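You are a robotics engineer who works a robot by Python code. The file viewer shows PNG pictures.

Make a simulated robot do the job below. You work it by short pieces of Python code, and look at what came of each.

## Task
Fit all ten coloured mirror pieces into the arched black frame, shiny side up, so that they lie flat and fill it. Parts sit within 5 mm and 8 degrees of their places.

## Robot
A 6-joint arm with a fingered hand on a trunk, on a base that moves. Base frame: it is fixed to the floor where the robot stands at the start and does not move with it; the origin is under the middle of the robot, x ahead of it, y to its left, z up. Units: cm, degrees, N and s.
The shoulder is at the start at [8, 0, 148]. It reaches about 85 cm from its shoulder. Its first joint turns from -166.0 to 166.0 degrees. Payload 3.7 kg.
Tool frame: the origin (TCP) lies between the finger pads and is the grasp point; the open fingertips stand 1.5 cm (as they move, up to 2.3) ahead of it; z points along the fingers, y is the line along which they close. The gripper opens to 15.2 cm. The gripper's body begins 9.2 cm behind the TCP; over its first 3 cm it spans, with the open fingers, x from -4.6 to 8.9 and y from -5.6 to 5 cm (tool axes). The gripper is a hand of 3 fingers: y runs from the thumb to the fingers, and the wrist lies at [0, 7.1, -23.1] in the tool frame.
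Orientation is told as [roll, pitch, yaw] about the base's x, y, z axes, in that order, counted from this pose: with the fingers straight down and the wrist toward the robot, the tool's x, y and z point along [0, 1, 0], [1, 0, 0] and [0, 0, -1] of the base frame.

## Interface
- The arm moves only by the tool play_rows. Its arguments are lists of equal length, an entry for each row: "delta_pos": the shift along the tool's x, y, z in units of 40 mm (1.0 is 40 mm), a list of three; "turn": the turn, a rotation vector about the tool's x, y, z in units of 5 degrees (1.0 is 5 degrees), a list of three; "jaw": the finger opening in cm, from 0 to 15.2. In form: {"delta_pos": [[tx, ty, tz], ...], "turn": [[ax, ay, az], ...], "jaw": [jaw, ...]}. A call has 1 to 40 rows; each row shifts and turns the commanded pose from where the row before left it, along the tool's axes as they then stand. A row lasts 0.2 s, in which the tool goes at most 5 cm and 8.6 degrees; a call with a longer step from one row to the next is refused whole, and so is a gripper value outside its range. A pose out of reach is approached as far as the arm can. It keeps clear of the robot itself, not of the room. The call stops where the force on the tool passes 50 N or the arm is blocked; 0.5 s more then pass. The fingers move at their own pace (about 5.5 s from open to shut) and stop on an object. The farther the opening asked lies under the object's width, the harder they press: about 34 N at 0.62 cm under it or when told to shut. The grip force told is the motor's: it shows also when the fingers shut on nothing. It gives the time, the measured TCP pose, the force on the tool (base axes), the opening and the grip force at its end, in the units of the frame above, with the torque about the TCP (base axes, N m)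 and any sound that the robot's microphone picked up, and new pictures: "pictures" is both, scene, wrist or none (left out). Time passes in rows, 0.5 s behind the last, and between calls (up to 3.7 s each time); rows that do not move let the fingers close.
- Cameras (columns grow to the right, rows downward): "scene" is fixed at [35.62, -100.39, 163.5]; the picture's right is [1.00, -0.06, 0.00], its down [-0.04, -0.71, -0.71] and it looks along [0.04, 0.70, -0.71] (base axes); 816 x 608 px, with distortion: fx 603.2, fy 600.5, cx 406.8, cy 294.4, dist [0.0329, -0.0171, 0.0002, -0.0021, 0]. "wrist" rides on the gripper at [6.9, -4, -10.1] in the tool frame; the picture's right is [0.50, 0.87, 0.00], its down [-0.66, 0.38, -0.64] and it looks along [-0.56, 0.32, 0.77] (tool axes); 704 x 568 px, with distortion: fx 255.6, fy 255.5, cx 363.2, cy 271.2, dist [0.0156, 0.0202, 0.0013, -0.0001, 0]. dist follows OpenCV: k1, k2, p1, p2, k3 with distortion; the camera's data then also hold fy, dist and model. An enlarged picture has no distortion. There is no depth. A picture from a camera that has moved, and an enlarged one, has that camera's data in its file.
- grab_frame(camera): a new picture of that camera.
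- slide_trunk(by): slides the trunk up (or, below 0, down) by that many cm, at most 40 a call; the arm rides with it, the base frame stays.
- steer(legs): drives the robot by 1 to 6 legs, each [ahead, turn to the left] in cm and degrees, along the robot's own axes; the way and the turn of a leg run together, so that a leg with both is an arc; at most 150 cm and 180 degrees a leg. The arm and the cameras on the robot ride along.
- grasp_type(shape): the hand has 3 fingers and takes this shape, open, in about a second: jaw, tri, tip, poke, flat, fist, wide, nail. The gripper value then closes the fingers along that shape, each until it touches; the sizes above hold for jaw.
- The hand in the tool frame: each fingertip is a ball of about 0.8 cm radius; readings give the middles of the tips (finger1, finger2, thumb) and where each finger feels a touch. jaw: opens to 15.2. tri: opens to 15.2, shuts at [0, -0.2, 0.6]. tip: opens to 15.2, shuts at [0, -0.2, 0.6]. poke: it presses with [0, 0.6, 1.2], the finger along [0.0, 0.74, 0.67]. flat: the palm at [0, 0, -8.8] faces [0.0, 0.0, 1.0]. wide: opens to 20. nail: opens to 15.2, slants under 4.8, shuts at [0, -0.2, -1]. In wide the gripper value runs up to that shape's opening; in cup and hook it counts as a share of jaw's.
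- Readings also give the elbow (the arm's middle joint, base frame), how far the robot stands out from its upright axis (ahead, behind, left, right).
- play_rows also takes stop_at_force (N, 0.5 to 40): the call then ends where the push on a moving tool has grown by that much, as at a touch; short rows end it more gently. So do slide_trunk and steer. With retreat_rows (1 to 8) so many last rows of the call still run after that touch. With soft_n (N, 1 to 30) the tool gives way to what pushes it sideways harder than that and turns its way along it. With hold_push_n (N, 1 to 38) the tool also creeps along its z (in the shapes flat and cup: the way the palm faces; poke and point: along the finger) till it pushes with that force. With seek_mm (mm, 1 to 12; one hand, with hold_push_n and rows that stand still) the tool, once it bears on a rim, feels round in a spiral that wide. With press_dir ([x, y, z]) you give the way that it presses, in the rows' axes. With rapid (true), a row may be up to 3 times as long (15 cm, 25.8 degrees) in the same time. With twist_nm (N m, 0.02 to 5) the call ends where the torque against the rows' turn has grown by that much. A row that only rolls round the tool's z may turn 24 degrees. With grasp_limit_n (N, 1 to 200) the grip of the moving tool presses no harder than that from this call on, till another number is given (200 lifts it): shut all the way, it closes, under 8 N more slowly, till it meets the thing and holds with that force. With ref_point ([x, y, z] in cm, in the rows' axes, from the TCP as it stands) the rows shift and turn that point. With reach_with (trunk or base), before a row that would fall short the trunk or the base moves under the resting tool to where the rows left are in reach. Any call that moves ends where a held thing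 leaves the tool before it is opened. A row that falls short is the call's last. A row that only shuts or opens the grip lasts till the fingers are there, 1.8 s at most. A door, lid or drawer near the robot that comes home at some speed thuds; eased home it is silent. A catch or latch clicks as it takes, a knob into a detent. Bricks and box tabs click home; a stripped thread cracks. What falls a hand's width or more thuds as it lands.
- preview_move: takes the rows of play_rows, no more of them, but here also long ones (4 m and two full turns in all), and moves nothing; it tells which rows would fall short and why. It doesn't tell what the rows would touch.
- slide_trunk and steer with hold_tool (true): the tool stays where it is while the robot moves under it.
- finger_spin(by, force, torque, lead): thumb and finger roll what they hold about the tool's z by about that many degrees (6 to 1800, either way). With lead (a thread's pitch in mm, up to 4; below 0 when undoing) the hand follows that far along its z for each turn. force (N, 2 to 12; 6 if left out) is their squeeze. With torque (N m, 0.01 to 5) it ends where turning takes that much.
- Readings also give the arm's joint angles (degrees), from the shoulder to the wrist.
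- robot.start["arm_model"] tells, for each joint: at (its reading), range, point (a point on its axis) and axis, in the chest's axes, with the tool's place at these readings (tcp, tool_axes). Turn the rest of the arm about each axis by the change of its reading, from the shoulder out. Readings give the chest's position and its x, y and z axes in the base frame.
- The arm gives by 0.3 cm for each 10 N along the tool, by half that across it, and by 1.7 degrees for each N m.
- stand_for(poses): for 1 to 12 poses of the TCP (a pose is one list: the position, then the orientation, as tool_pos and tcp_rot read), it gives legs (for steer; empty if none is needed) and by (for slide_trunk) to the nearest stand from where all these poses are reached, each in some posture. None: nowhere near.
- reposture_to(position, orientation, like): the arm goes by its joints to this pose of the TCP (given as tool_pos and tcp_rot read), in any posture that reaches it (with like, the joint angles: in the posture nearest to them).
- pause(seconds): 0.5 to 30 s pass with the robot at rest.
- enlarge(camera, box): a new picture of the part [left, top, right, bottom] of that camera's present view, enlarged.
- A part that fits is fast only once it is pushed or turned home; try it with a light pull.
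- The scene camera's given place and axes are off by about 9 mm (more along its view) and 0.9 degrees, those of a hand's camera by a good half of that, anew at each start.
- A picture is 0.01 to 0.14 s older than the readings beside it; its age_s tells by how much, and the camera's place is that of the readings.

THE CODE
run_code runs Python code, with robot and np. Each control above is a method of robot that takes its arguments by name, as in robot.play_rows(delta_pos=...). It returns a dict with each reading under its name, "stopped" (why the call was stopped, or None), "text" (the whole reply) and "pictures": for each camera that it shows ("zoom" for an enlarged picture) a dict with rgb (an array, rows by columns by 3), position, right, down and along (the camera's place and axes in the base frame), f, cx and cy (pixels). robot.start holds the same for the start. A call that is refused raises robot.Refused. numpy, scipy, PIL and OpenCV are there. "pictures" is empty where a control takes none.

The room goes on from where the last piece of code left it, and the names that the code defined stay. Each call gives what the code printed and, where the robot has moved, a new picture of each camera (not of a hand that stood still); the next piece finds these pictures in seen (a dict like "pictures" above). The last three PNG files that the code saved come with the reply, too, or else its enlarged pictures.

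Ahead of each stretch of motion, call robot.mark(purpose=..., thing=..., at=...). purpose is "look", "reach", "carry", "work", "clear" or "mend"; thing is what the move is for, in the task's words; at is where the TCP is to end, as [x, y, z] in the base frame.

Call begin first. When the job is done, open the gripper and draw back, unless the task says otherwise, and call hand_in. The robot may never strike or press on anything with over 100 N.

Request:
begin()

```text
The code runs in /workdir/runs/start0.
time_s: 0.0
tool_pos: [1.38, -47.81, 109.54]
tcp_rot: [0.0, -0.1, 0.0]
ft_force: [-0.1, 0.1, 0.3]
ft_torque: [0.04, 0.0, 0.03]
gripper_width: 15.19
finger_force: 0.1
shape: jaw
fingertips: [[7.3, 4.2, 0.64], [-7.28, 4.19, 0.66], [0.04, -8.43, 0.63]]
joint angles: [89.4, 36.9, 0.0, 82.3, -44.0, -112.3, -109.4]
elbow: [8.3, -23.48, 122.73]
trunk travel left (down, up): [-84.0, 0.0]
robot x, y, heading: [-0.18, 0.0, 0.1]
stands out: [26.8, 26.8, 30.4, 56.4]
chest position: [-0.06, -0.03, 147.87]
chest axes: [[1.0, 0.0, 0.0], [0.0, 1.0, 0.0002], [0.0, -0.0002, 1.0]]
at 0 s; pictures: scene, wrist
```

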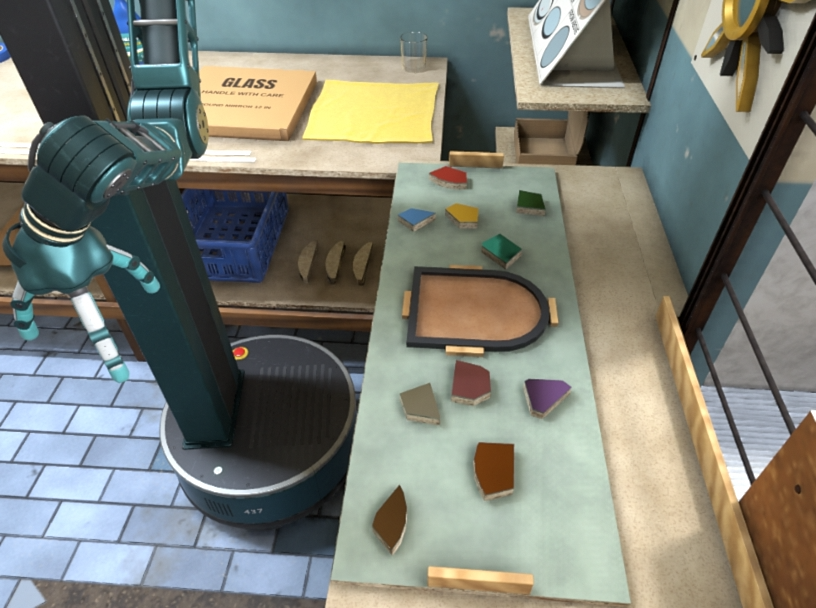

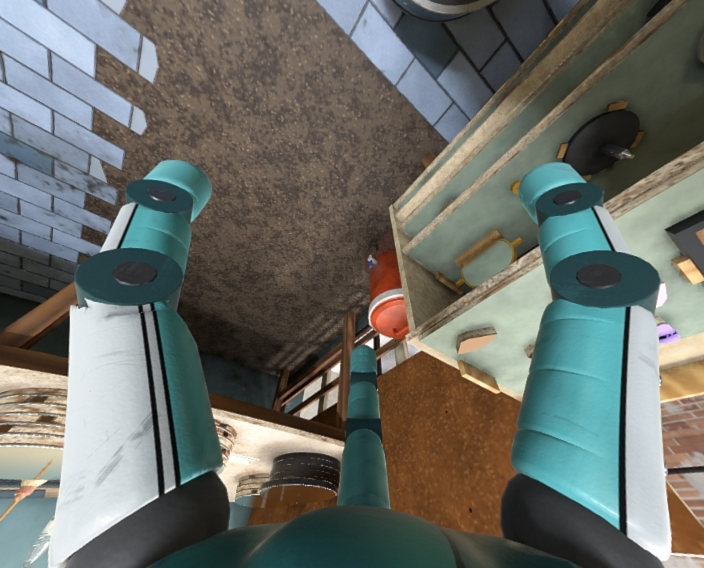

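```python
import json, os
from PIL import Image
print({k:(v if k not in('pictures','text') else '') for k,v in robot.start.items()})
for c,p in robot.start['pictures'].items():
    print(c,{k:v for k,v in p.items() if k!='rgb'})
z1=robot.enlarge(camera='scene',box=[390,245,570,375])
z2=robot.enlarge(camera='scene',box=[385,145,565,280])
z3=robot.enlarge(camera='scene',box=[355,345,595,570])
print(z1['text'])
print({k:v for k,v in z1['pictures']['zoom'].items() if k!='rgb'}, z1['pictures']['zoom']['rgb'].shape)
print(os.listdir('.'))
```

```text
{'stopped': None, 'text': '', 'time_s': 0.0, 'tool_pos': [1.38, -47.81, 109.54], 'tcp_rot': [0.0, -0.1, 0.0], 'ft_force': [-0.1, 0.1, 0.3], 'ft_torque': [0.04, 0.0, 0.03], 'gripper_width': 15.19, 'finger_force': 0.1, 'shape': 'jaw', 'fingertips': [[7.3, 4.2, 0.64], [-7.28, 4.19, 0.66], [0.04, -8.43, 0.63]], 'joint angles': [89.4, 36.9, 0.0, 82.3, -44.0, -112.3, -109.4], 'elbow': [8.3, -23.48, 122.73], 'trunk travel left (down, up)': [-84.0, 0.0], 'robot x, y, heading': [-0.18, 0.0, 0.1], 'stands out': [26.8, 26.8, 30.4, 56.4], 'chest position': [-0.06, -0.03, 147.87], 'chest axes': [[1.0, 0.0, 0.0], [0.0, 1.0, 0.0002], [0.0, -0.0002, 1.0]], 'pictures': '', 'arm_model': {'at': [89.44, 36.95, 0.0, 82.31, -44.01, -112.32, -109.42], 'range': [[-164.0, 164.0], [-66.0, 124.0], [0.0, 0.0], [2.0, 147.0], [-164.0, 164.0], [-115.0, 55.0], [-172.0, 172.0]], 'point': [[8.0, 0.03, 9.83], [8.0, 0.02, 0.01], [8.06, -6.13, -8.18], [8.23, -23.29, -25.16], [8.32, -32.31, -24.12], [8.47, -47.84, -15.43], [3.97, -47.84, -20.79]], 'axis': [[0.0, -0.0002, -1.0], [-1.0, -0.0098, 0.0], [0.0, 0.0, 0.0], [-1.0, -0.0098, 0.0], [0.0086, -0.8723, 0.4888], [-0.7225, 0.3326, 0.6062], [-0.6428, -0.0002, -0.766]], 'slides': [False, False, False, False, False, False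, False], 'tcp': [1.4, -47.84, -38.48], 'tool_axes': [[0.0, 1.0, -0.0003], [1.0, 0.0, 0.0], [0.0, -0.0003, -1.0]]}}
scene {'position': array([  35.62, -100.39,  163.5 ]), 'right': array([ 0.9982, -0.0605,  0.    ]), 'down': array([-0.0428, -0.7066, -0.7063]), 'along': array([ 0.0427,  0.705 , -0.7079]), 'f': 603.2, 'cx': 406.8, 'cy': 294.4, 'fy': 600.5, 'dist': array([ 0.0329, -0.0171,  0.0002, -0.0021,  0.    ]), 'model': 'radial', 'age_s': 0.103}
wrist {'position': array([ -2.45, -40.99, 119.59]), 'right': array([ 8.657e-01,  5.006e-01, -2.000e-04]), 'down': array([ 0.3831, -0.6622,  0.6439]), 'along': array([ 0.3222, -0.5576, -0.765 ]), 'f': 255.6, 'cx': 363.2, 'cy': 271.2, 'fy': 255.5, 'dist': array([ 0.0156,  0.0202,  0.0013, -0.0001,  0.    ]), 'model': 'radial', 'age_s': 0.105}
4.54 times; it has an f, cx and cy of its own
{'position': array([  35.62, -100.39,  163.5 ]), 'right': array([ 0.9982, -0.0605,  0.    ]), 'down': array([-0.0428, -0.7066, -0.7063]), 'along': array([ 0.0427,  0.705 , -0.7079]), 'f': 2736.3, 'cx': 76.0, 'cy': 231.7, 'age_s': 0.103} (606, 816, 3)
['now.json', '.link', '.new', '.mark', '.shown', 'printed.txt', 'pics']
at 0 s; pictures: 002_zoom.png, 003_zoom.png, 004_zoom.png
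```

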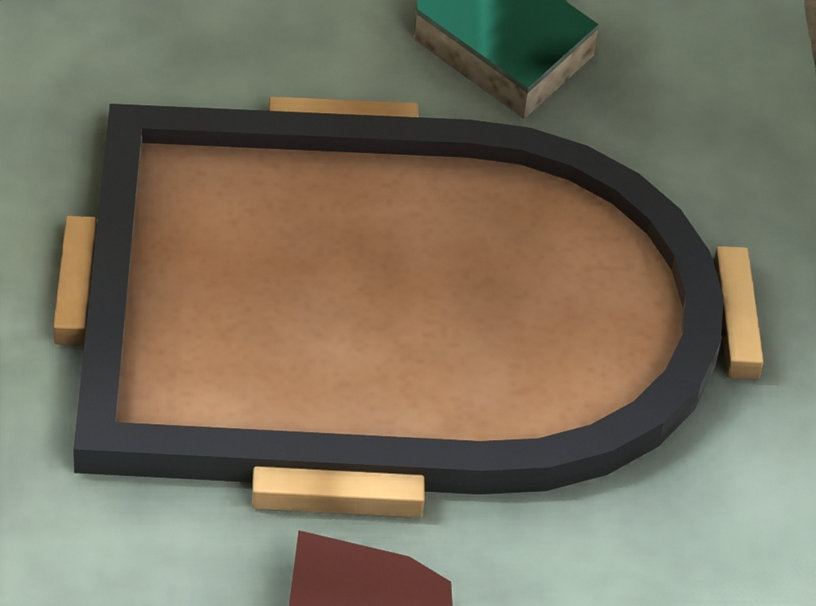

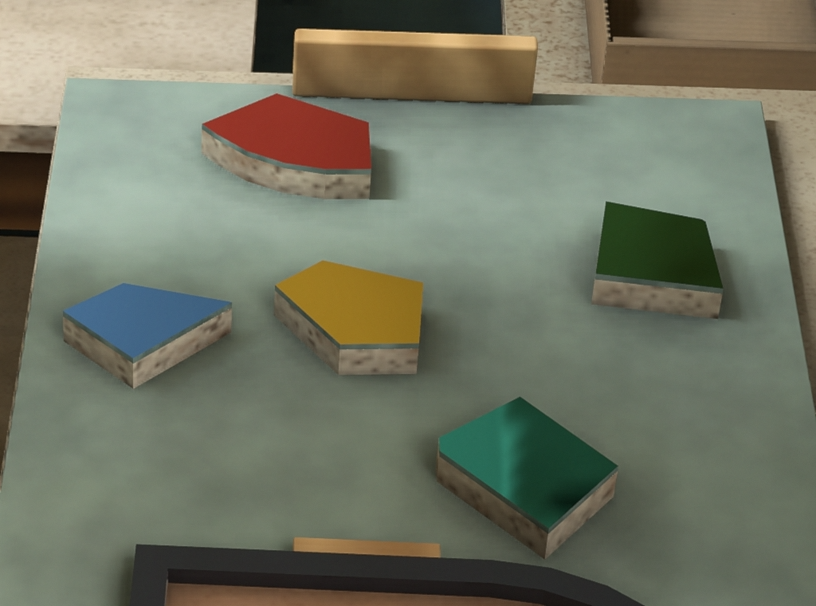

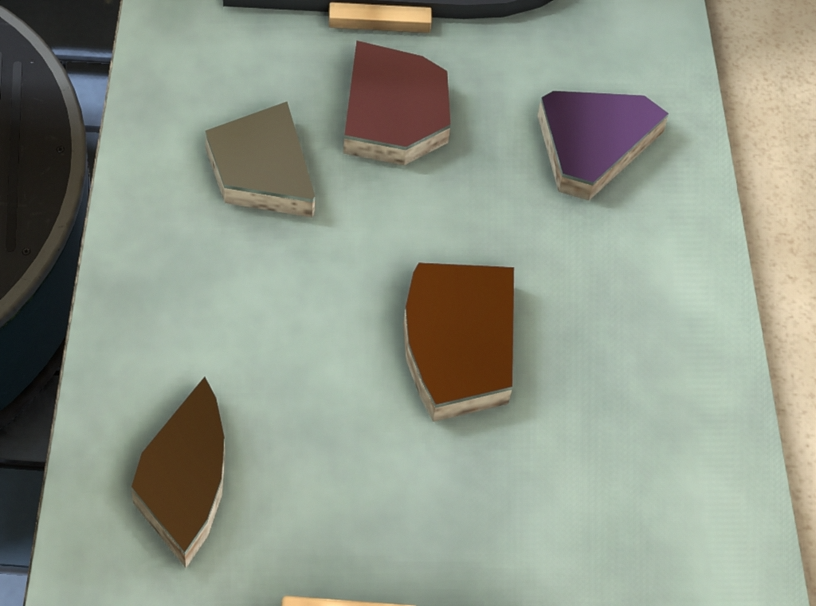

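```python
import cv2
cent={'red':(449,178),'dgreen':(531,203),'blue':(417,218),'yellow':(463,215),'teal':(502,250),'maroon':(471,383),'grey':(420,403),'purple':(548,397),'orange':(495,470),'brown':(391,520)}
Z={}
for n,(u,v) in cent.items():
    r=robot.enlarge(camera='scene',box=[u-60,v-45,u+60,v+45])
    Z[n]=r['pictures']['zoom']
    print(n,Z[n]['rgb'].shape,Z[n]['f'],Z[n]['cx'],Z[n]['cy'])
    Image.fromarray(Z[n]['rgb']).save(f'z_{n}.png')
zw=robot.enlarge(camera='wrist',box=[380,290,540,420])['pictures']['zoom']
Image.fromarray(zw['rgb']).save('zw.png')
zw2=robot.enlarge(camera='wrist',box=[584,190,704,360])['pictures']['zoom']
Image.fromarray(zw2['rgb']).save('zw2.png')
print(os.getcwd())
```

```text
red (606, 816, 3) 4054.2 124.4 1087.2
dgreen (606, 816, 3) 4046.8 -424.5 917.5
blue (606, 816, 3) 4046.8 339.4 817.3
yellow (606, 816, 3) 4046.8 31.0 837.3
teal (606, 816, 3) 4043.0 -230.0 601.6
maroon (606, 816, 3) 4050.5 -23.2 -294.0
grey (606, 816, 3) 4050.5 319.2 -428.4
purple (606, 816, 3) 4046.8 -538.2 -387.3
orange (606, 816, 3) 4069.2 -186.5 -883.0
brown (606, 816, 3) 4084.3 513.6 -1223.7
/workdir/runs/start0
at 0 s; pictures: z_brown.png, zw.png, zw2.png
```

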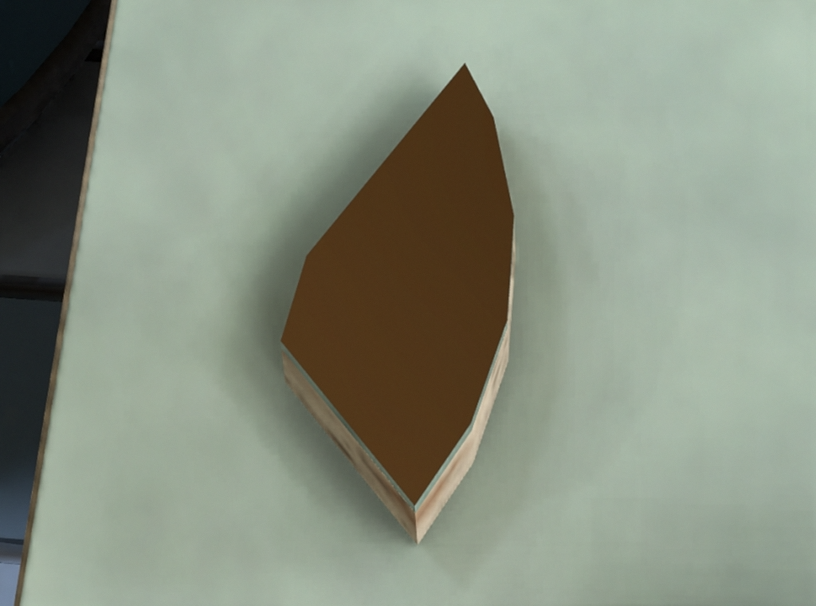

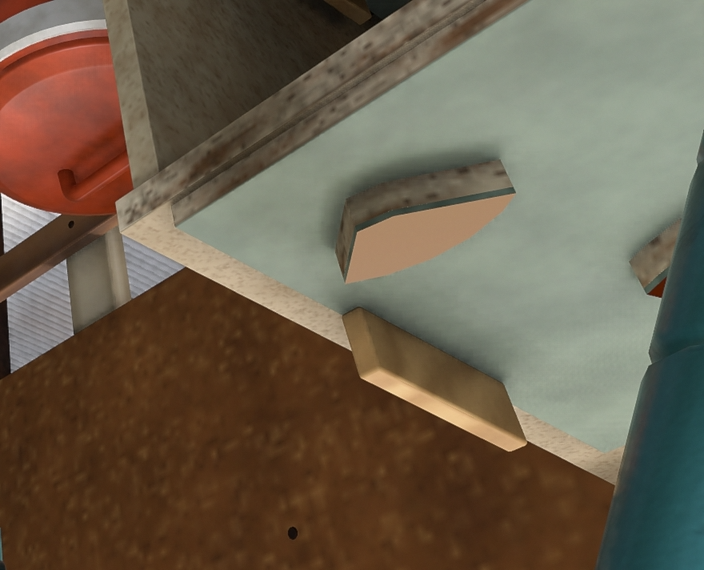

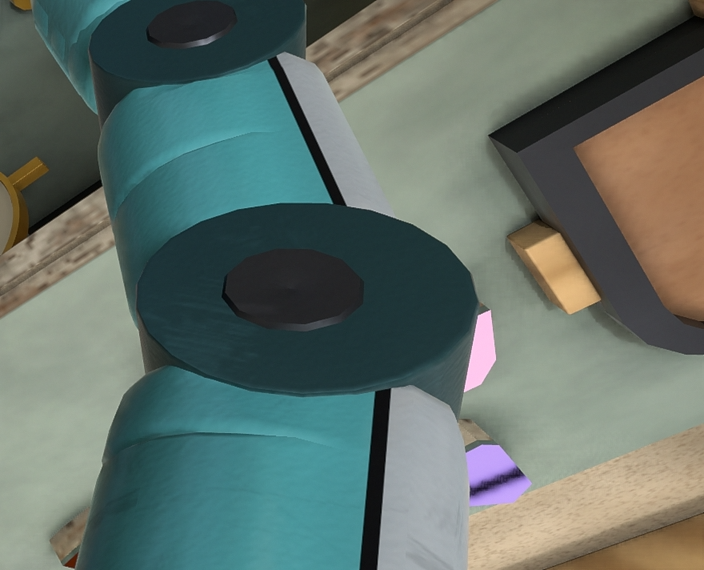

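View /workdir/runs/start0/z_red.png

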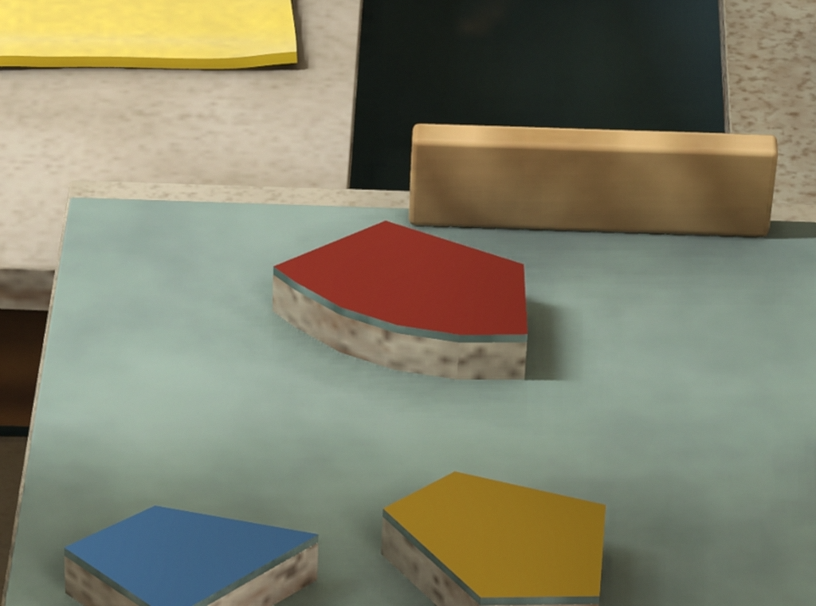

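View /workdir/runs/start0/z_dgreen.png

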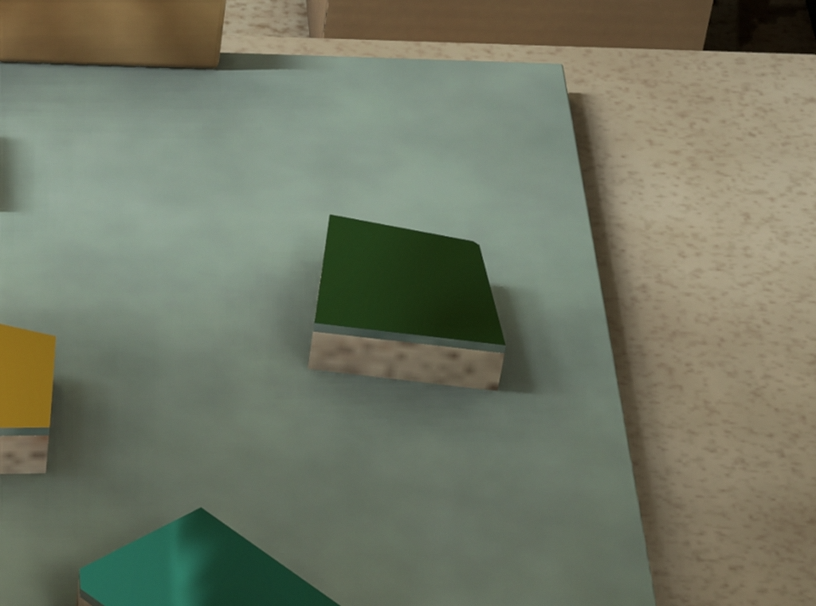

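View /workdir/runs/start0/z_blue.png

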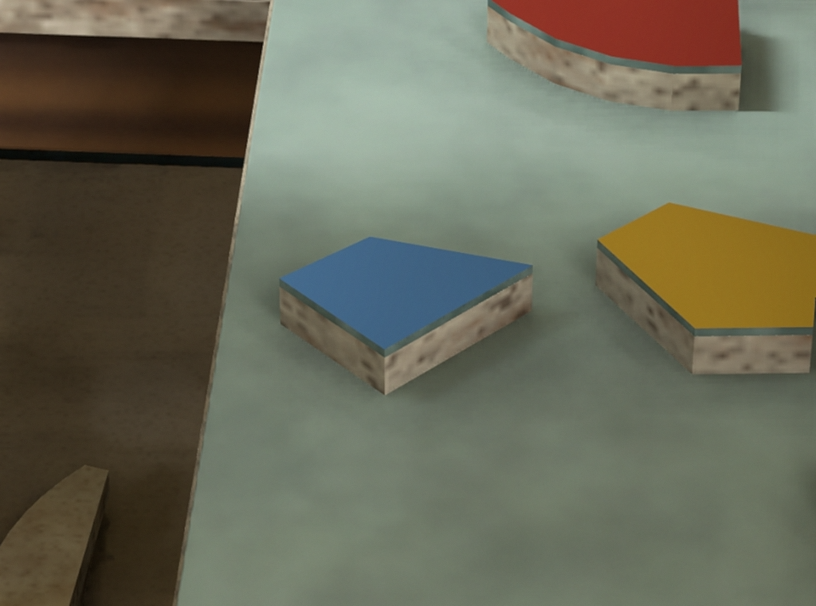

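View /workdir/runs/start0/z_yellow.png

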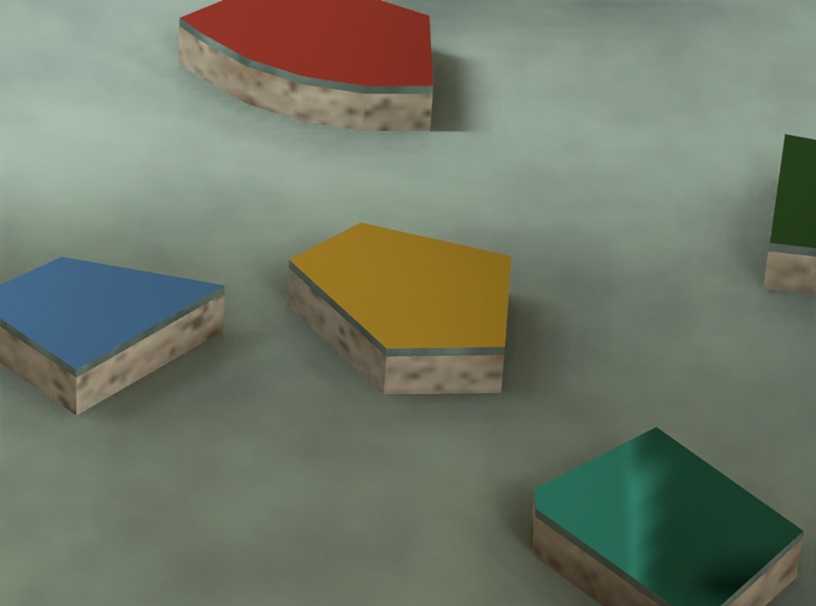

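View /workdir/runs/start0/z_teal.png

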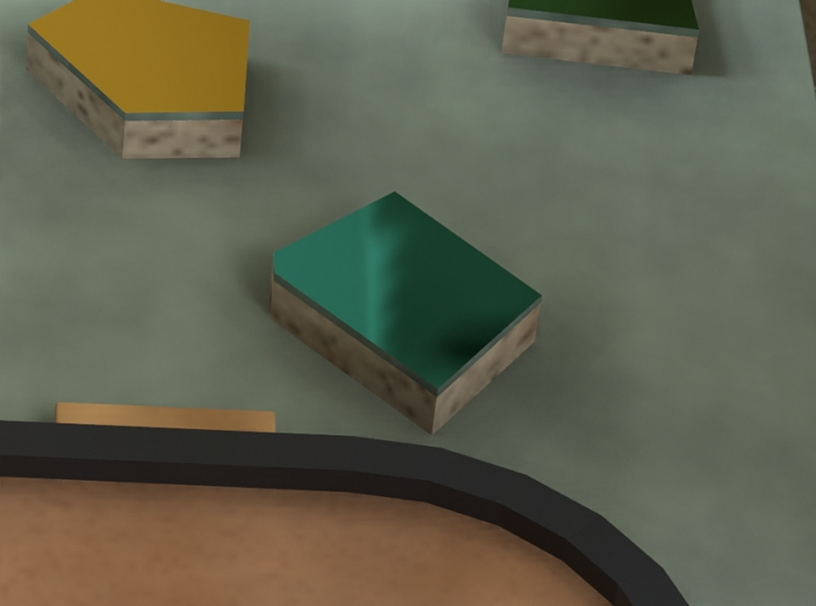

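View /workdir/runs/start0/z_maroon.png

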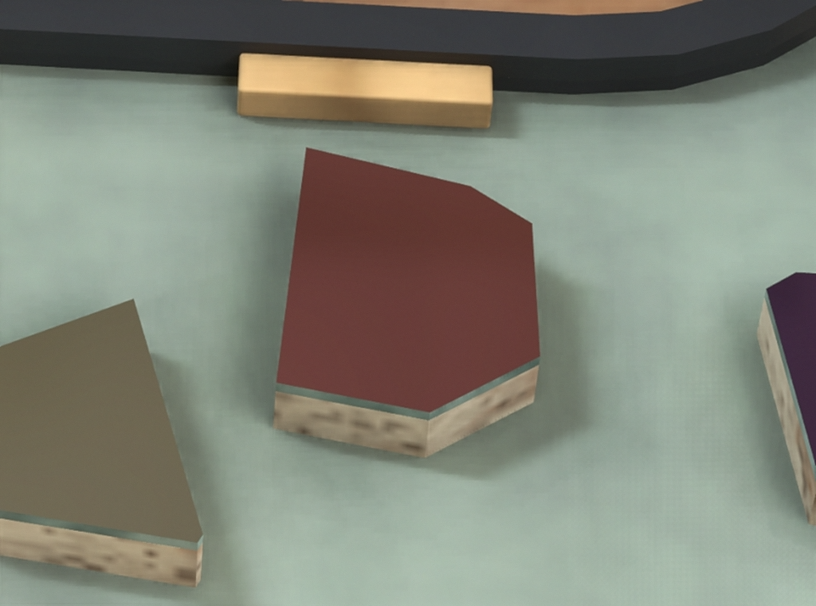

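View /workdir/runs/start0/z_grey.png

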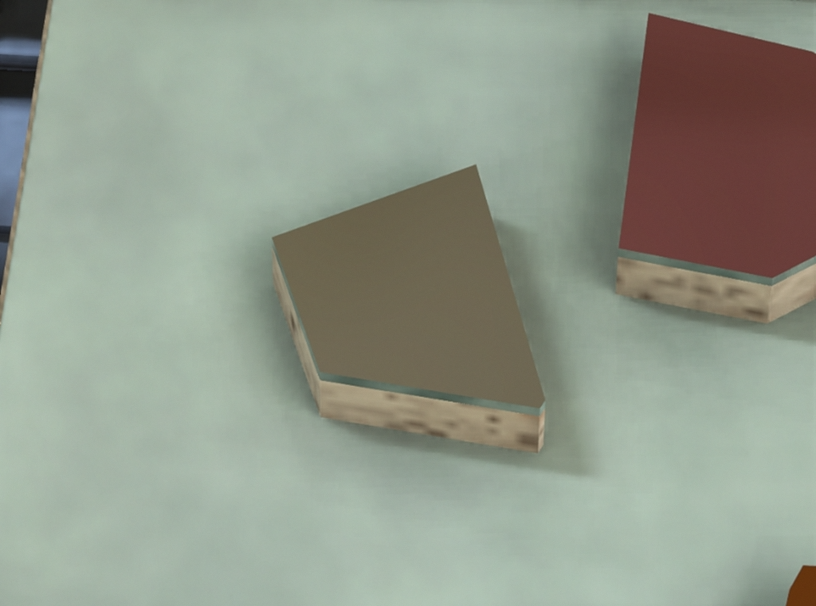

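View /workdir/runs/start0/z_purple.png

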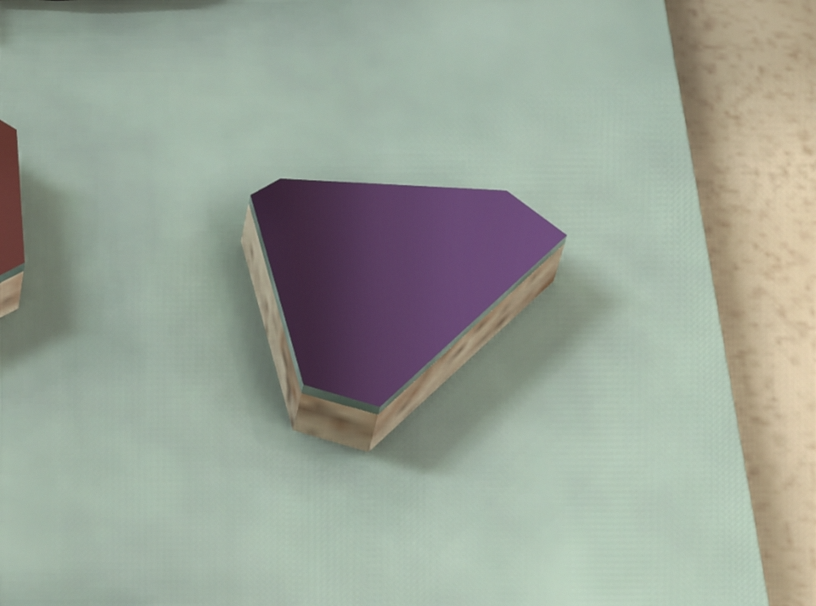

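View /workdir/runs/start0/z_orange.png

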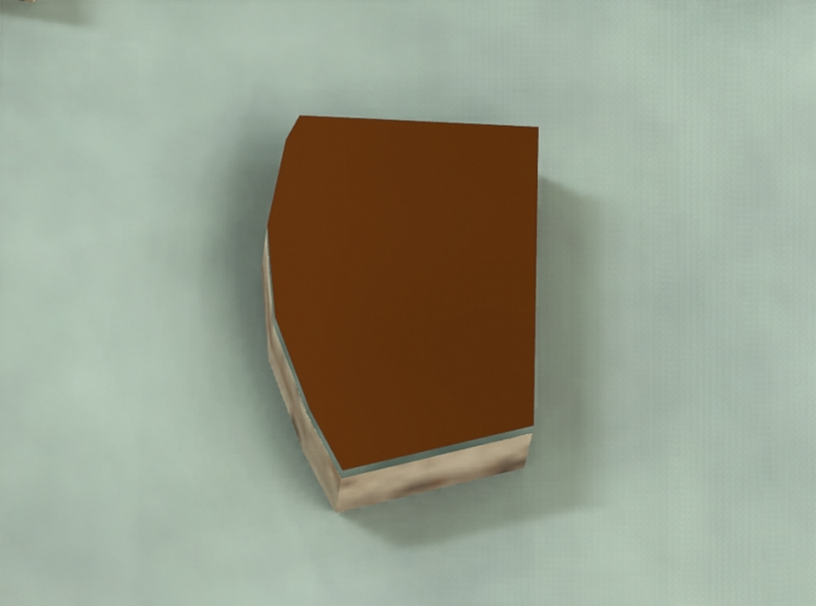

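```python
def ray(cam,uv):
    uv=np.atleast_2d(np.array(uv,float))
    fx=cam['f']; fy=cam.get('fy',fx)
    if 'dist' in cam and cam['dist'] is not None:
        K=np.array([[fx,0,cam['cx']],[0,fy,cam['cy']],[0,0,1]])
        n=cv2.undistortPoints(uv.reshape(-1,1,2),K,np.array(cam['dist'])).reshape(-1,2)
    else:
        n=np.c_[(uv[:,0]-cam['cx'])/fx,(uv[:,1]-cam['cy'])/fy]
    d=n[:,:1]*np.array(cam['right'])+n[:,1:]*np.array(cam['down'])+np.array(cam['along'])
    return d/np.linalg.norm(d,axis=1,keepdims=True)
def onz(cam,uv,z):
    d=ray(cam,uv); p=np.array(cam['position'])
    return p+d*((z-p[2])/d[:,2:3])
def proj(cam,P):
    P=np.atleast_2d(np.array(P,float))-np.array(cam['position'])
    x=P@np.array(cam['right']);y=P@np.array(cam['down']);z=P@np.array(cam['along'])
    x=x/z;y=y/z
    if 'dist' in cam and cam['dist'] is not None:
        k1,k2,p1,p2,k3=cam['dist'];r2=x*x+y*y
        s=1+k1*r2+k2*r2**2+k3*r2**3
        x,y=x*s+2*p1*x*y+p2*(r2+2*x*x),y*s+p1*(r2+2*y*y)+2*p2*x*y
    return np.c_[cam['f']*x+cam['cx'],cam.get('fy',cam['f'])*y+cam['cy']]
def tri(obs):
    A=np.zeros((3,3));b=np.zeros(3)
    for c,uv in obs:
        d=ray(c,uv)[0];M=np.eye(3)-np.outer(d,d);A+=M;b+=M@np.array(c['position'])
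    X=np.linalg.solve(A,b)
    e=[np.linalg.norm(np.cross(X-np.array(c['position']),ray(c,uv)[0])) for c,uv in obs]
    return X,e
np.set_printoptions(precision=2,suppress=True,linewidth=160)
zf=z1['pictures']['zoom']
print(tri([(Z['brown'],(465,63)),(zw,(515,192))]))
print(tri([(Z['brown'],(415,505)),(zw,(346,282))]))
print(tri([(Z['brown'],(281,341)),(zw,(357,232))]))
print(tri([(zf,(74,449)),(zw2,(516,152))]))
print(tri([(zf,(116,422)),(zw2,(575,148))]))
print(tri([(zf,(74,472)),(zw2,(489,134))]))
V={'red':[(274,266),(385,220),(524,264),(527,334),(457,334),(392,324),(330,304)],
'dgreen':[(330,214),(474,241),(480,245),(505,344),(315,322)],
'blue':[(280,279),(370,236),(532,265),(385,349)],
'yellow':[(289,260),(360,222),(511,256),(505,346),(386,348)],
'teal':[(274,254),(395,191),(542,295),(437,389),(273,273)],
'maroon':[(306,147),(471,186),(532,223),(540,356),(430,411),(277,382)],
'grey':[(272,238),(476,164),(545,400),(541,407),(320,373)],
'purple':[(251,195),(280,178),(507,190),(567,235),(379,406),(303,384)],
'orange':[(300,115),(539,127),(534,426),(343,470),(311,412),(275,317),(267,228),(286,140)],
'brown':[(465,63),(494,118),(514,214),(507,320),(472,425),(415,505),(281,341),(306,255)]}
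zfa=robot.enlarge(camera='scene',box=[395,262,515,352])['pictures']['zoom']
zfb=robot.enlarge(camera='scene',box=[450,265,570,355])['pictures']['zoom']
Image.fromarray(zfa['rgb']).save('zfa.png');Image.fromarray(zfb['rgb']).save('zfb.png')
```

```text
(array([ 37.25, -62.49,  91.25]), [np.float64(0.4425803381646509), np.float64(0.4425803381646533)])
(array([ 35.94, -70.87,  91.3 ]), [np.float64(0.4011070152469587), np.float64(0.4011070152469371)])
(array([ 33.64, -67.78,  91.3 ]), [np.float64(0.3993462607561343), np.float64(0.3993462607561378)])
(array([ 39.54, -37.76,  90.71]), [np.float64(0.6488561100408506), np.float64(0.6488561100408626)])
(array([ 41.1 , -36.61,  90.78]), [np.float64(0.6944536810213806), np.float64(0.6944536810213787)])
(array([ 39.56, -37.73,  89.44]), [np.float64(0.6634712337430924), np.float64(0.6634712337430991)])
at 0 s; pictures: zfa.png, zfb.png
```

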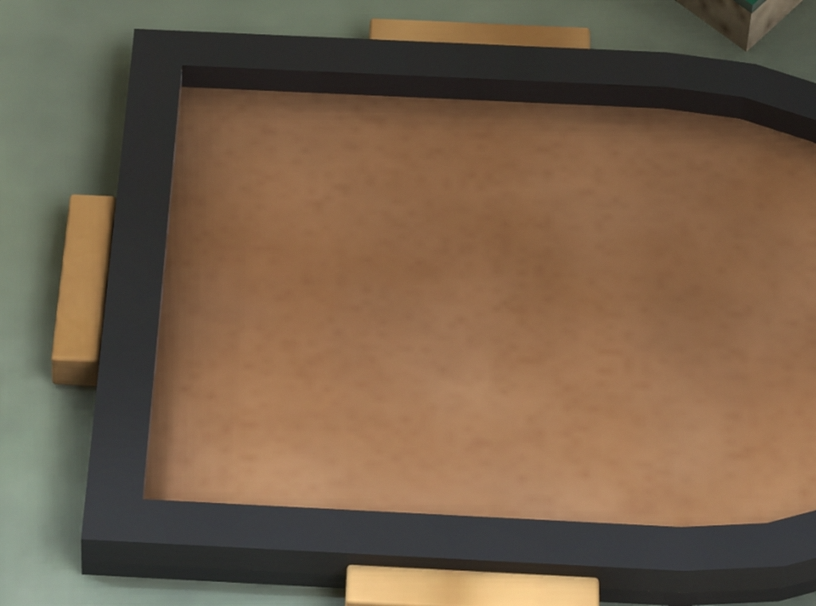

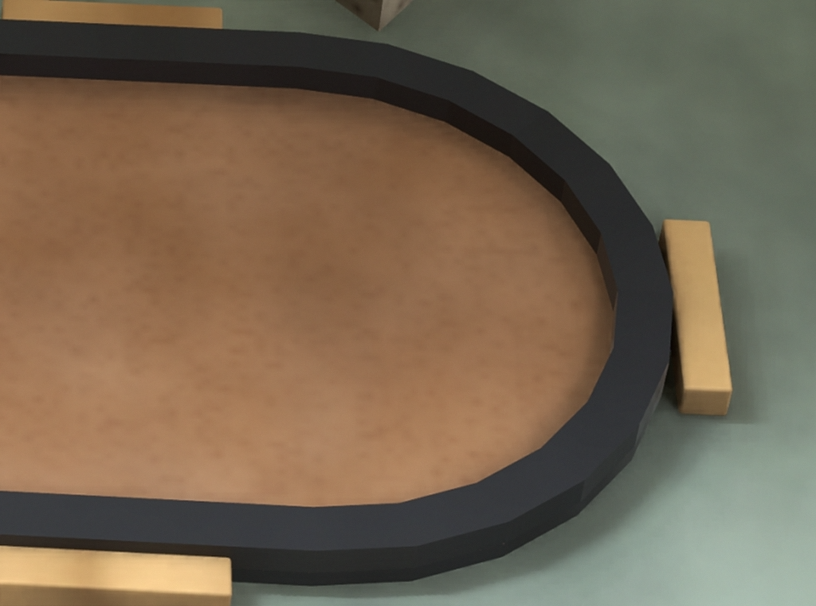

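```python
from scipy import ndimage, optimize
def refine(cam,poly,half=4,closed=True,verbose=False,trim=0.15):
    img=ndimage.gaussian_filter(cam['rgb'].astype(float),(0.7,0.7,0))
    poly=np.array(poly,float);n=len(poly);L=[]
    for i in range(n):
        a,b=poly[i],poly[(i+1)%n];l=np.linalg.norm(b-a);t=(b-a)/l;nn=np.array([t[1],-t[0]])
        if l<14: L.append((a,t));continue
        s=np.linspace(trim*l,(1-trim)*l,max(5,int(l/2)));o=np.arange(-half,half+.01,.25)
        P=a+s[:,None,None]*t+o[None,:,None]*nn
        pr=np.stack([ndimage.map_coordinates(img[...,c],[P[...,1],P[...,0]],order=1) for c in range(3)],-1)
        g=np.linalg.norm(pr[:,4:]-pr[:,:-4],axis=-1);oo=o[2:-2]
        w=np.maximum(g-0.7*g.max(1,keepdims=True),0);off=(w*oo).sum(1)/w.sum(1)
        c=np.polyfit(s,off,1);r=off-np.polyval(c,s);k=abs(r)<max(0.4,2*np.std(r));c=np.polyfit(s[k],off[k],1)
        a2=a+c[1]*nn;t2=t+c[0]*nn;L.append((a2,t2/np.linalg.norm(t2)))
    out=[]
    for i in range(n):
        (a,t),(b,u)=L[i-1],L[i]
        s=np.linalg.solve(np.c_[t,-u],b-a);p=a+s[0]*t
        out.append(p if np.linalg.norm(p-poly[i])<10 else poly[i])
    return np.array(out)
VR={n:refine(Z[n],V[n],half=3) for n in V}
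def area(p): return 0.5*np.sum(p[:,0]*np.roll(p[:,1],-1)-np.roll(p[:,0],-1)*p[:,1])
def cen(p):
    q=np.roll(p,-1,0);c=p[:,0]*q[:,1]-q[:,0]*p[:,1];return ((p+q)*c[:,None]).sum(0)/(3*c.sum())
def desc(p):
    e=np.roll(p,-1,0)-p;l=np.linalg.norm(e,axis=1);a=np.degrees(np.arctan2(e[:,1],e[:,0]))
    ia=180-((a-np.roll(a,1))%360)
    return l,ia,a
P0={}
for n in V:
    VR[n]=VR[n][::-1]
    p=onz(Z[n],VR[n],91.2)[:,:2];P0[n]=p
    l,ia,a=desc(p)
    print(n,'area %.1f'%area(p),'c',cen(p),'\n  len',l,'\n  ang',ia)
fr=np.r_[onz(zfa,[(182,66),(144,499)],90.8),onz(zfb,[(314,507),(402,502),(480,482),(544,447),(589,401),(613,347),(617,291),(599,233),(563,180),(512,134),(449,100),(376,77),(298,66)],90.8)][:,:2]
print(fr,area(fr),sum(area(p) for p in P0.values()));print(desc(fr))
# thickness
def height(cam,top,bot,zt):
    T=onz(cam,top,zt)[0];zs=np.linspace(zt-3,zt,301);e=[np.linalg.norm(proj(cam,[T[0],T[1],z])[0]-bot) for z in zs];return zt-zs[np.argmin(e)],min(e)
print(height(Z['blue'],(385,349),(385,395),91.2),height(Z['teal'],(437,389),(432,434),91.2),height(Z['maroon'],(430,411),(427,458),91.2),height(Z['brown'],(415,505),(417,545),91.2))
print(height(zfa,(82,540),(82,573),90.8),height(zfa,(182,66),(182,87),90.8))
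```

```text
red area 32.4 c [51.28  6.83] 
  len [2.08 2.09 2.   3.83 4.92 4.56 2.94] 
  ang [162.72 165.37 163.57  93.59 118.06 114.44  82.26]
dgreen area 26.8 c [66.38 -3.05] 
  len [5.58 5.01 0.19 4.43 5.62] 
  ang [ 89.03  79.03 143.83 144.58  83.53]
blue area 19.8 c [42.97 -6.65] 
  len [5.88 4.96 3.33 4.49] 
  ang [ 90.72  58.07 126.78  84.43]
yellow area 27.1 c [52.49 -6.35] 
  len [3.42 4.34 4.64 2.87 4.95] 
  ang [120.62  98.2  103.76 119.85  97.56]
teal area 31.3 c [ 58.12 -17.14] 
  len [6.17 5.03 5.69 4.53 0.85] 
  ang [137.47  80.39 100.9   92.08 129.15]
maroon area 32.0 c [ 48.3  -46.91] 
  len [3.35 2.91 3.63 1.66 3.81 6.56] 
  ang [ 94.45 136.38 122.97 126.61 157.69  81.9 ]
grey area 23.3 c [ 40.65 -50.23] 
  len [4.75 0.23 6.23 4.94 3.57] 
  ang [118.12 106.68 140.32  78.37  96.51]
purple area 26.1 c [ 58.87 -49.73] 
  len [1.63 6.54 1.63 4.96 0.85 4.99] 
  ang [114.97 117.34  90.42 136.13 144.3  116.84]
orange area 34.5 c [ 49.63 -60.97] 
  len [2.06 1.83 2.05 1.34 3.83 6.49 4.79 0.64] 
  ang [165.19 164.63 165.21 172.2   98.87 111.62  85.24 117.03]
brown area 20.4 c [ 35.81 -67.11] 
  len [1.65 3.86 1.76 2.02 1.95 1.99 1.23 4.77] 
  ang [157.3  125.75  73.77 164.93 164.66 165.28 164.67  63.65]
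[[ 42.91 -22.48]
 [ 40.84 -37.48]
 [ 53.45 -39.14]
 [ 55.56 -39.11]
 [ 57.52 -38.6 ]
 [ 59.26 -37.6 ]
 [ 60.65 -36.2 ]
 [ 61.62 -34.48]
 [ 62.13 -32.61]
 [ 62.12 -30.58]
 [ 61.6  -28.65]
 [ 60.64 -26.91]
 [ 59.25 -25.55]
 [ 57.51 -24.57]
 [ 55.54 -24.03]] 284.69822195553877 273.7245495774987
(array([15.14, 12.72,  2.1 ,  2.03,  2.01,  1.97,  1.98,  1.94,  2.02,  2.  ,  2.  ,  1.94,  2.  ,  2.05, 12.72]), array([ 90.88,  89.63, 171.75, 166.29, 164.58, 164.7 , 164.43, 166.03, 164.33, 165.55, 165.95, 163.31, 164.89, 166.03, 171.63]), array([-97.86,  -7.48,   0.76,  14.47,  29.89,  45.19,  60.76,  74.72,  90.39, 104.84, 118.89, 135.58, 150.69, 164.66, 173.03]))
(np.float64(1.6800000000000068), np.float64(0.5910175870323506)) (np.float64(1.6200000000000045), np.float64(2.09428639991676)) (np.float64(1.7399999999999949), np.float64(3.403572053160732)) (np.float64(1.7600000000000051), np.float64(0.4033005877794514))
(np.float64(1.2000000000000028), np.float64(0.1399128768302911)) (np.float64(0.7600000000000051), np.float64(0.6019544864557982))
at 0 s; pictures: none, as the robot has not moved
```

```python
from scipy.spatial.transform import Rotation as Rot
from PIL import ImageDraw
V['red']=[(274,266),(385,220),(524,264),(527,334),(457,334),(392,324),(334,305),(288,278)]
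VR['red']=refine(Z['red'],V['red'],half=3)[::-1]
for n in V:
    im=Image.fromarray(Z[n]['rgb']).crop((220,50,600,530)).resize((760,960),Image.BICUBIC);d=ImageDraw.Draw(im)
    for i,p in enumerate(VR[n]):
        q=(p-[220,50]+.5)*2-.5;d.ellipse([q[0]-3,q[1]-3,q[0]+3,q[1]+3],outline='cyan');d.text(tuple(q+5),str(i),fill='white')
    if n in('red','orange'): im.save(f'v_{n}.png')
print(desc(onz(Z['red'],VR['red'],91.2)[:,:2]))
names=list(V)
pairs=[('red',3,'brown',1),('brown',7,'orange',6),('brown',0,'purple',2),('orange',5,'purple',1),('red',4,'purple',3),('purple',4,'teal',4),('teal',3,'red',5),('teal',0,'grey',2),('purple',5,'grey',3),('purple',0,'maroon',3),('maroon',4,'orange',4),('maroon',2,'grey',4),('maroon',1,'yellow',3),('maroon',0,'blue',2),('blue',1,'yellow',4),('yellow',1,'dgreen',3),('yellow',2,'grey',0),('dgreen',1,'teal',1)]
```

```text
(array([1.98, 1.95, 2.08, 2.  , 3.83, 4.92, 4.48, 1.08]), array([172.87, 164.4 , 165.41, 163.57,  93.59, 118.06, 114.44,  87.66]), array([ -48.62,  -33.02,  -18.44,   -2.01,   84.41,  146.35, -148.1 ,  -55.76]))
at 0 s; pictures: v_red.png, v_orange.png
```

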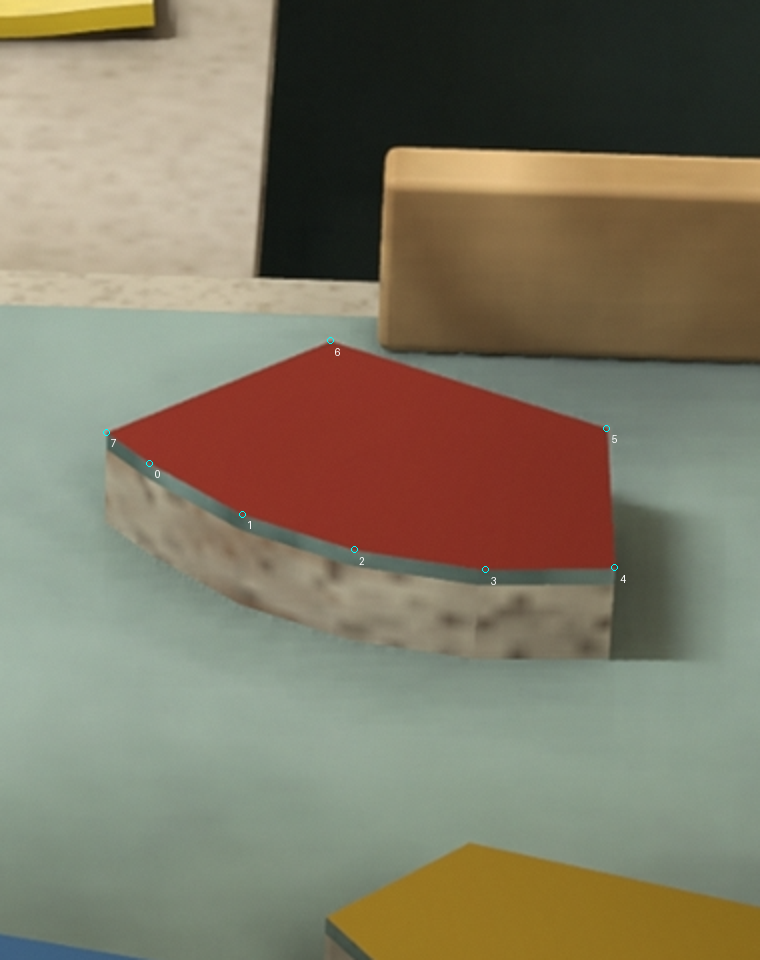

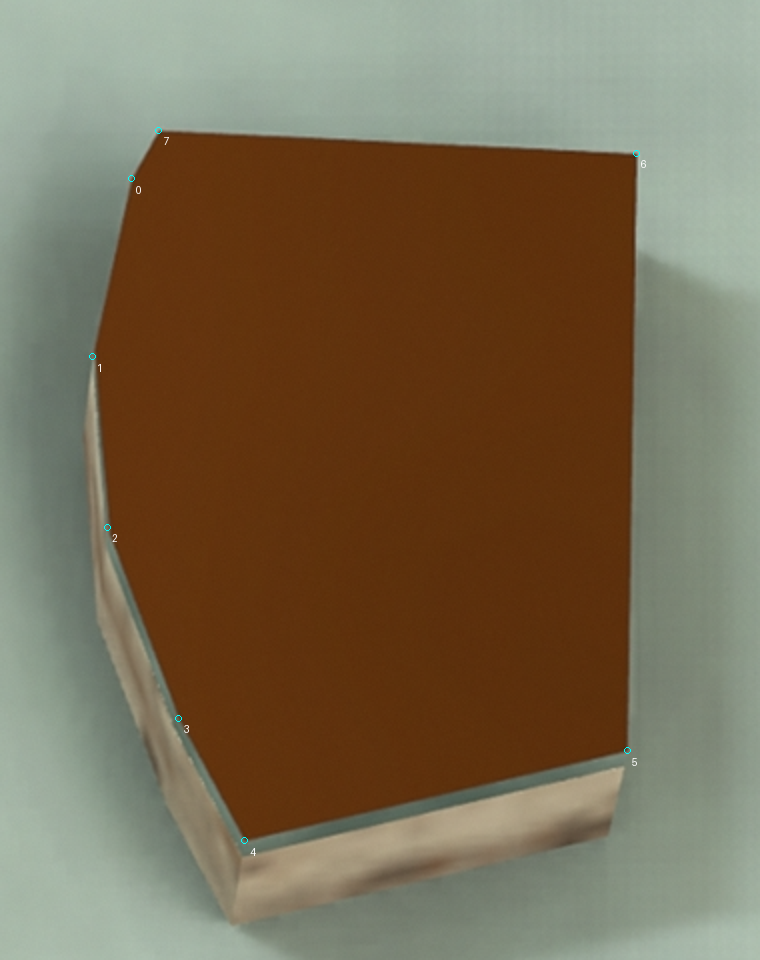

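```python
pairs=[('red',4,'brown',1),('brown',7,'orange',6),('brown',0,'purple',2),('orange',5,'purple',1),('red',5,'purple',3),('purple',4,'teal',4),('teal',3,'red',6),('teal',0,'grey',2),('purple',5,'grey',3),('purple',0,'maroon',3),('maroon',4,'orange',4),('maroon',2,'grey',4),('maroon',1,'yellow',3),('maroon',0,'blue',2),('blue',1,'yellow',4),('yellow',1,'dgreen',3),('yellow',2,'grey',0),('dgreen',1,'teal',1)]
# frame polygon in frame coords (origin arc centre), CCW: 0:(-L,R),1:(-L,-R),2..14 arc
def framepoly(L,R):
    a=np.radians(np.arange(-90,91,15));return np.r_[[[-L,R],[-L,-R]],np.c_[R*np.cos(a),R*np.sin(a)]]
walls=[('blue',0,0),('yellow',0,0),('dgreen',4,0),('dgreen',0,1),('teal',2,1),('red',7,1),('red',0,2),('red',1,3),('red',2,4),('red',3,5),('brown',2,6),('brown',3,7),('brown',4,8),('brown',5,9),('brown',6,10),('orange',7,10),('orange',0,11),('orange',1,12),('orange',2,13),('orange',3,14),('maroon',5,14),('blue',3,14)]
def R2(a): a=np.radians(a);return np.array([[np.cos(a),-np.sin(a)],[np.sin(a),np.cos(a)]])
def tf(p,q): return p@R2(q[2]).T+np.array(q[:2])
def corr(cam,rv,dt=(0,0,0)):
    R=Rot.from_rotvec(np.radians(rv)).as_matrix();c=dict(cam)
    for k in('right','down','along'): c[k]=R@np.array(cam[k])
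    c['position']=np.array(cam['position'])+np.array(dt);return c
FA=[(182,66),(144,499)];FB=[(314,507),(402,502),(480,482),(544,447),(589,401),(613,347),(617,291),(599,233),(563,180),(512,134),(449,100),(376,77),(298,66)]
def edist(p,i,x):
    a,b=p[i],p[(i+1)%len(p)];t=(b-a)/np.linalg.norm(b-a);return (x-a)@np.array([t[1],-t[0]])
def ends(p,i): return np.array([p[i],p[(i+1)%len(p)]])
def layres(Q,F,g,gw):
    r=[]
    for a,i,b,j in pairs:
        ea,eb=ends(Q[a],i),ends(Q[b],j)
        r+=list(edist(Q[a],i,eb)-g)
        t=ea[1]-ea[0];t/=np.linalg.norm(t);r+=list(0.3*(ea-eb[::-1])@t)
    for a,i,j in walls: r+=list(-edist(F,j,ends(Q[a],i))-gw)
    return r
def fit2(A,B):
    a,b=A.mean(0),B.mean(0);H=(A-a).T@(B-b);th=np.degrees(np.arctan2(H[0,1]-H[1,0],H[0,0]+H[1,1]));return np.r_[b-R2(th)@a,th]
P0={n:onz(Z[n],VR[n],91.2)[:,:2] for n in names};S={n:P0[n]-cen(P0[n]) for n in names}
F=framepoly(12.7,7.6)
pose={'blue':fit2(S['blue'][[0,1]],np.array([F[0],F[0]+[0,-5.9]]))}
while len(pose)<10:
    for a,i,b,j in pairs:
        for (a_,i_,b_,j_) in((a,i,b,j),(b,j,a,i)):
            if a_ in pose and b_ not in pose: pose[b_]=fit2(ends(S[b_],j_)[::-1],tf(ends(S[a_],i_),pose[a_]))
def res(x):
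    rv=[x[0],x[1],0];L,R,g,gw=x[2:6];fq=x[6:9]
    F=framepoly(L,R);Q={}
    for k,n in enumerate(names):
        p=onz(corr(Z[n],rv),VR[n],91.2)[:,:2];Q[n]=tf(p-cen(p),x[9+3*k:12+3*k])
    f=np.r_[onz(corr(zfa,rv),FA,90.7),onz(corr(zfb,rv),FB,90.7)][:,:2]
    return np.r_[layres(Q,F,g,gw),0.5*(tf(F,fq)-f).ravel(),0.02*x[:2]]
x0=np.r_[0,0,12.7,7.6,0.1,0.1,54.5,-31.6,-7.3,np.concatenate([pose[n] for n in names])]
s=optimize.least_squares(res,x0);print(np.round(s.x[:9],3).tolist(),np.std(s.fun),abs(s.fun).max())
print(np.sqrt(np.diag(np.linalg.inv(s.jac.T@s.jac)))[:9]*np.std(s.fun))
LAY={n:s.x[9+3*k:12+3*k] for k,n in enumerate(names)}
rv0=[s.x[0],s.x[1],0]
P0={n:onz(corr(Z[n],rv0),VR[n],91.2)[:,:2] for n in names};S={n:P0[n]-cen(P0[n]) for n in names}
FQ=s.x[6:9];F=framepoly(*s.x[2:4])
col=dict(red=(200,40,30),dgreen=(30,90,20),blue=(70,120,200),yellow=(210,170,30),teal=(30,150,110),maroon=(130,60,60),grey=(140,130,105),purple=(120,70,150),orange=(190,100,20),brown=(100,65,30))
im=Image.new('RGB',(1100,520),'white');d=ImageDraw.Draw(im)
def px(p): return [(float((15-q[1])*12),float((73-q[0])*12)) for q in p]
d.polygon(px(tf(F,FQ)),outline='black')
for n in names:
    d.polygon(px(P0[n]),fill=col[n]);d.polygon(px(tf(tf(S[n],LAY[n]),FQ)),fill=col[n])
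    print(n,cen(P0[n]),'->',tf(LAY[n][:2],FQ),'turn %.1f'%((LAY[n][2]+FQ[2]+180)%360-180))
im.save('lay.png')
```

```text
[-26.141, 10.289, 7.443, 5.125, -3.933, 4.437, 38.058, -78.773, -8.586] 0.510247606237896 1.7612471242911352
[ 8.04  8.03  0.65  0.44  0.49  0.6   9.24 11.08  4.27]
red [ 34.75 -59.64] -> [ 36.71 -78.6 ] turn 25.9
dgreen [ 44.61 -65.15] -> [ 36.93 -78.1 ] turn 2.6
blue [ 29.48 -64.84] -> [ 36.53 -79.72] turn -132.1
yellow [ 35.86 -65.5 ] -> [ 36.22 -78.91] turn -89.1
teal [ 40.01 -71.13] -> [ 36.75 -78.72] turn -146.8
maroon [ 33.88 -87.62] -> [ 36.13 -79.2 ] turn -81.0
grey [ 27.66 -89.44] -> [ 35.55 -79.39] turn -108.6
purple [ 42.33 -90.07] -> [ 39.75 -80.12] turn 162.9
orange [ 35.38 -97.72] -> [ 36.3  -79.66] turn -101.6
brown [  23.04 -102.12] -> [ 36.55 -79.03] turn 6.2
at 0 s; pictures: lay.png
```

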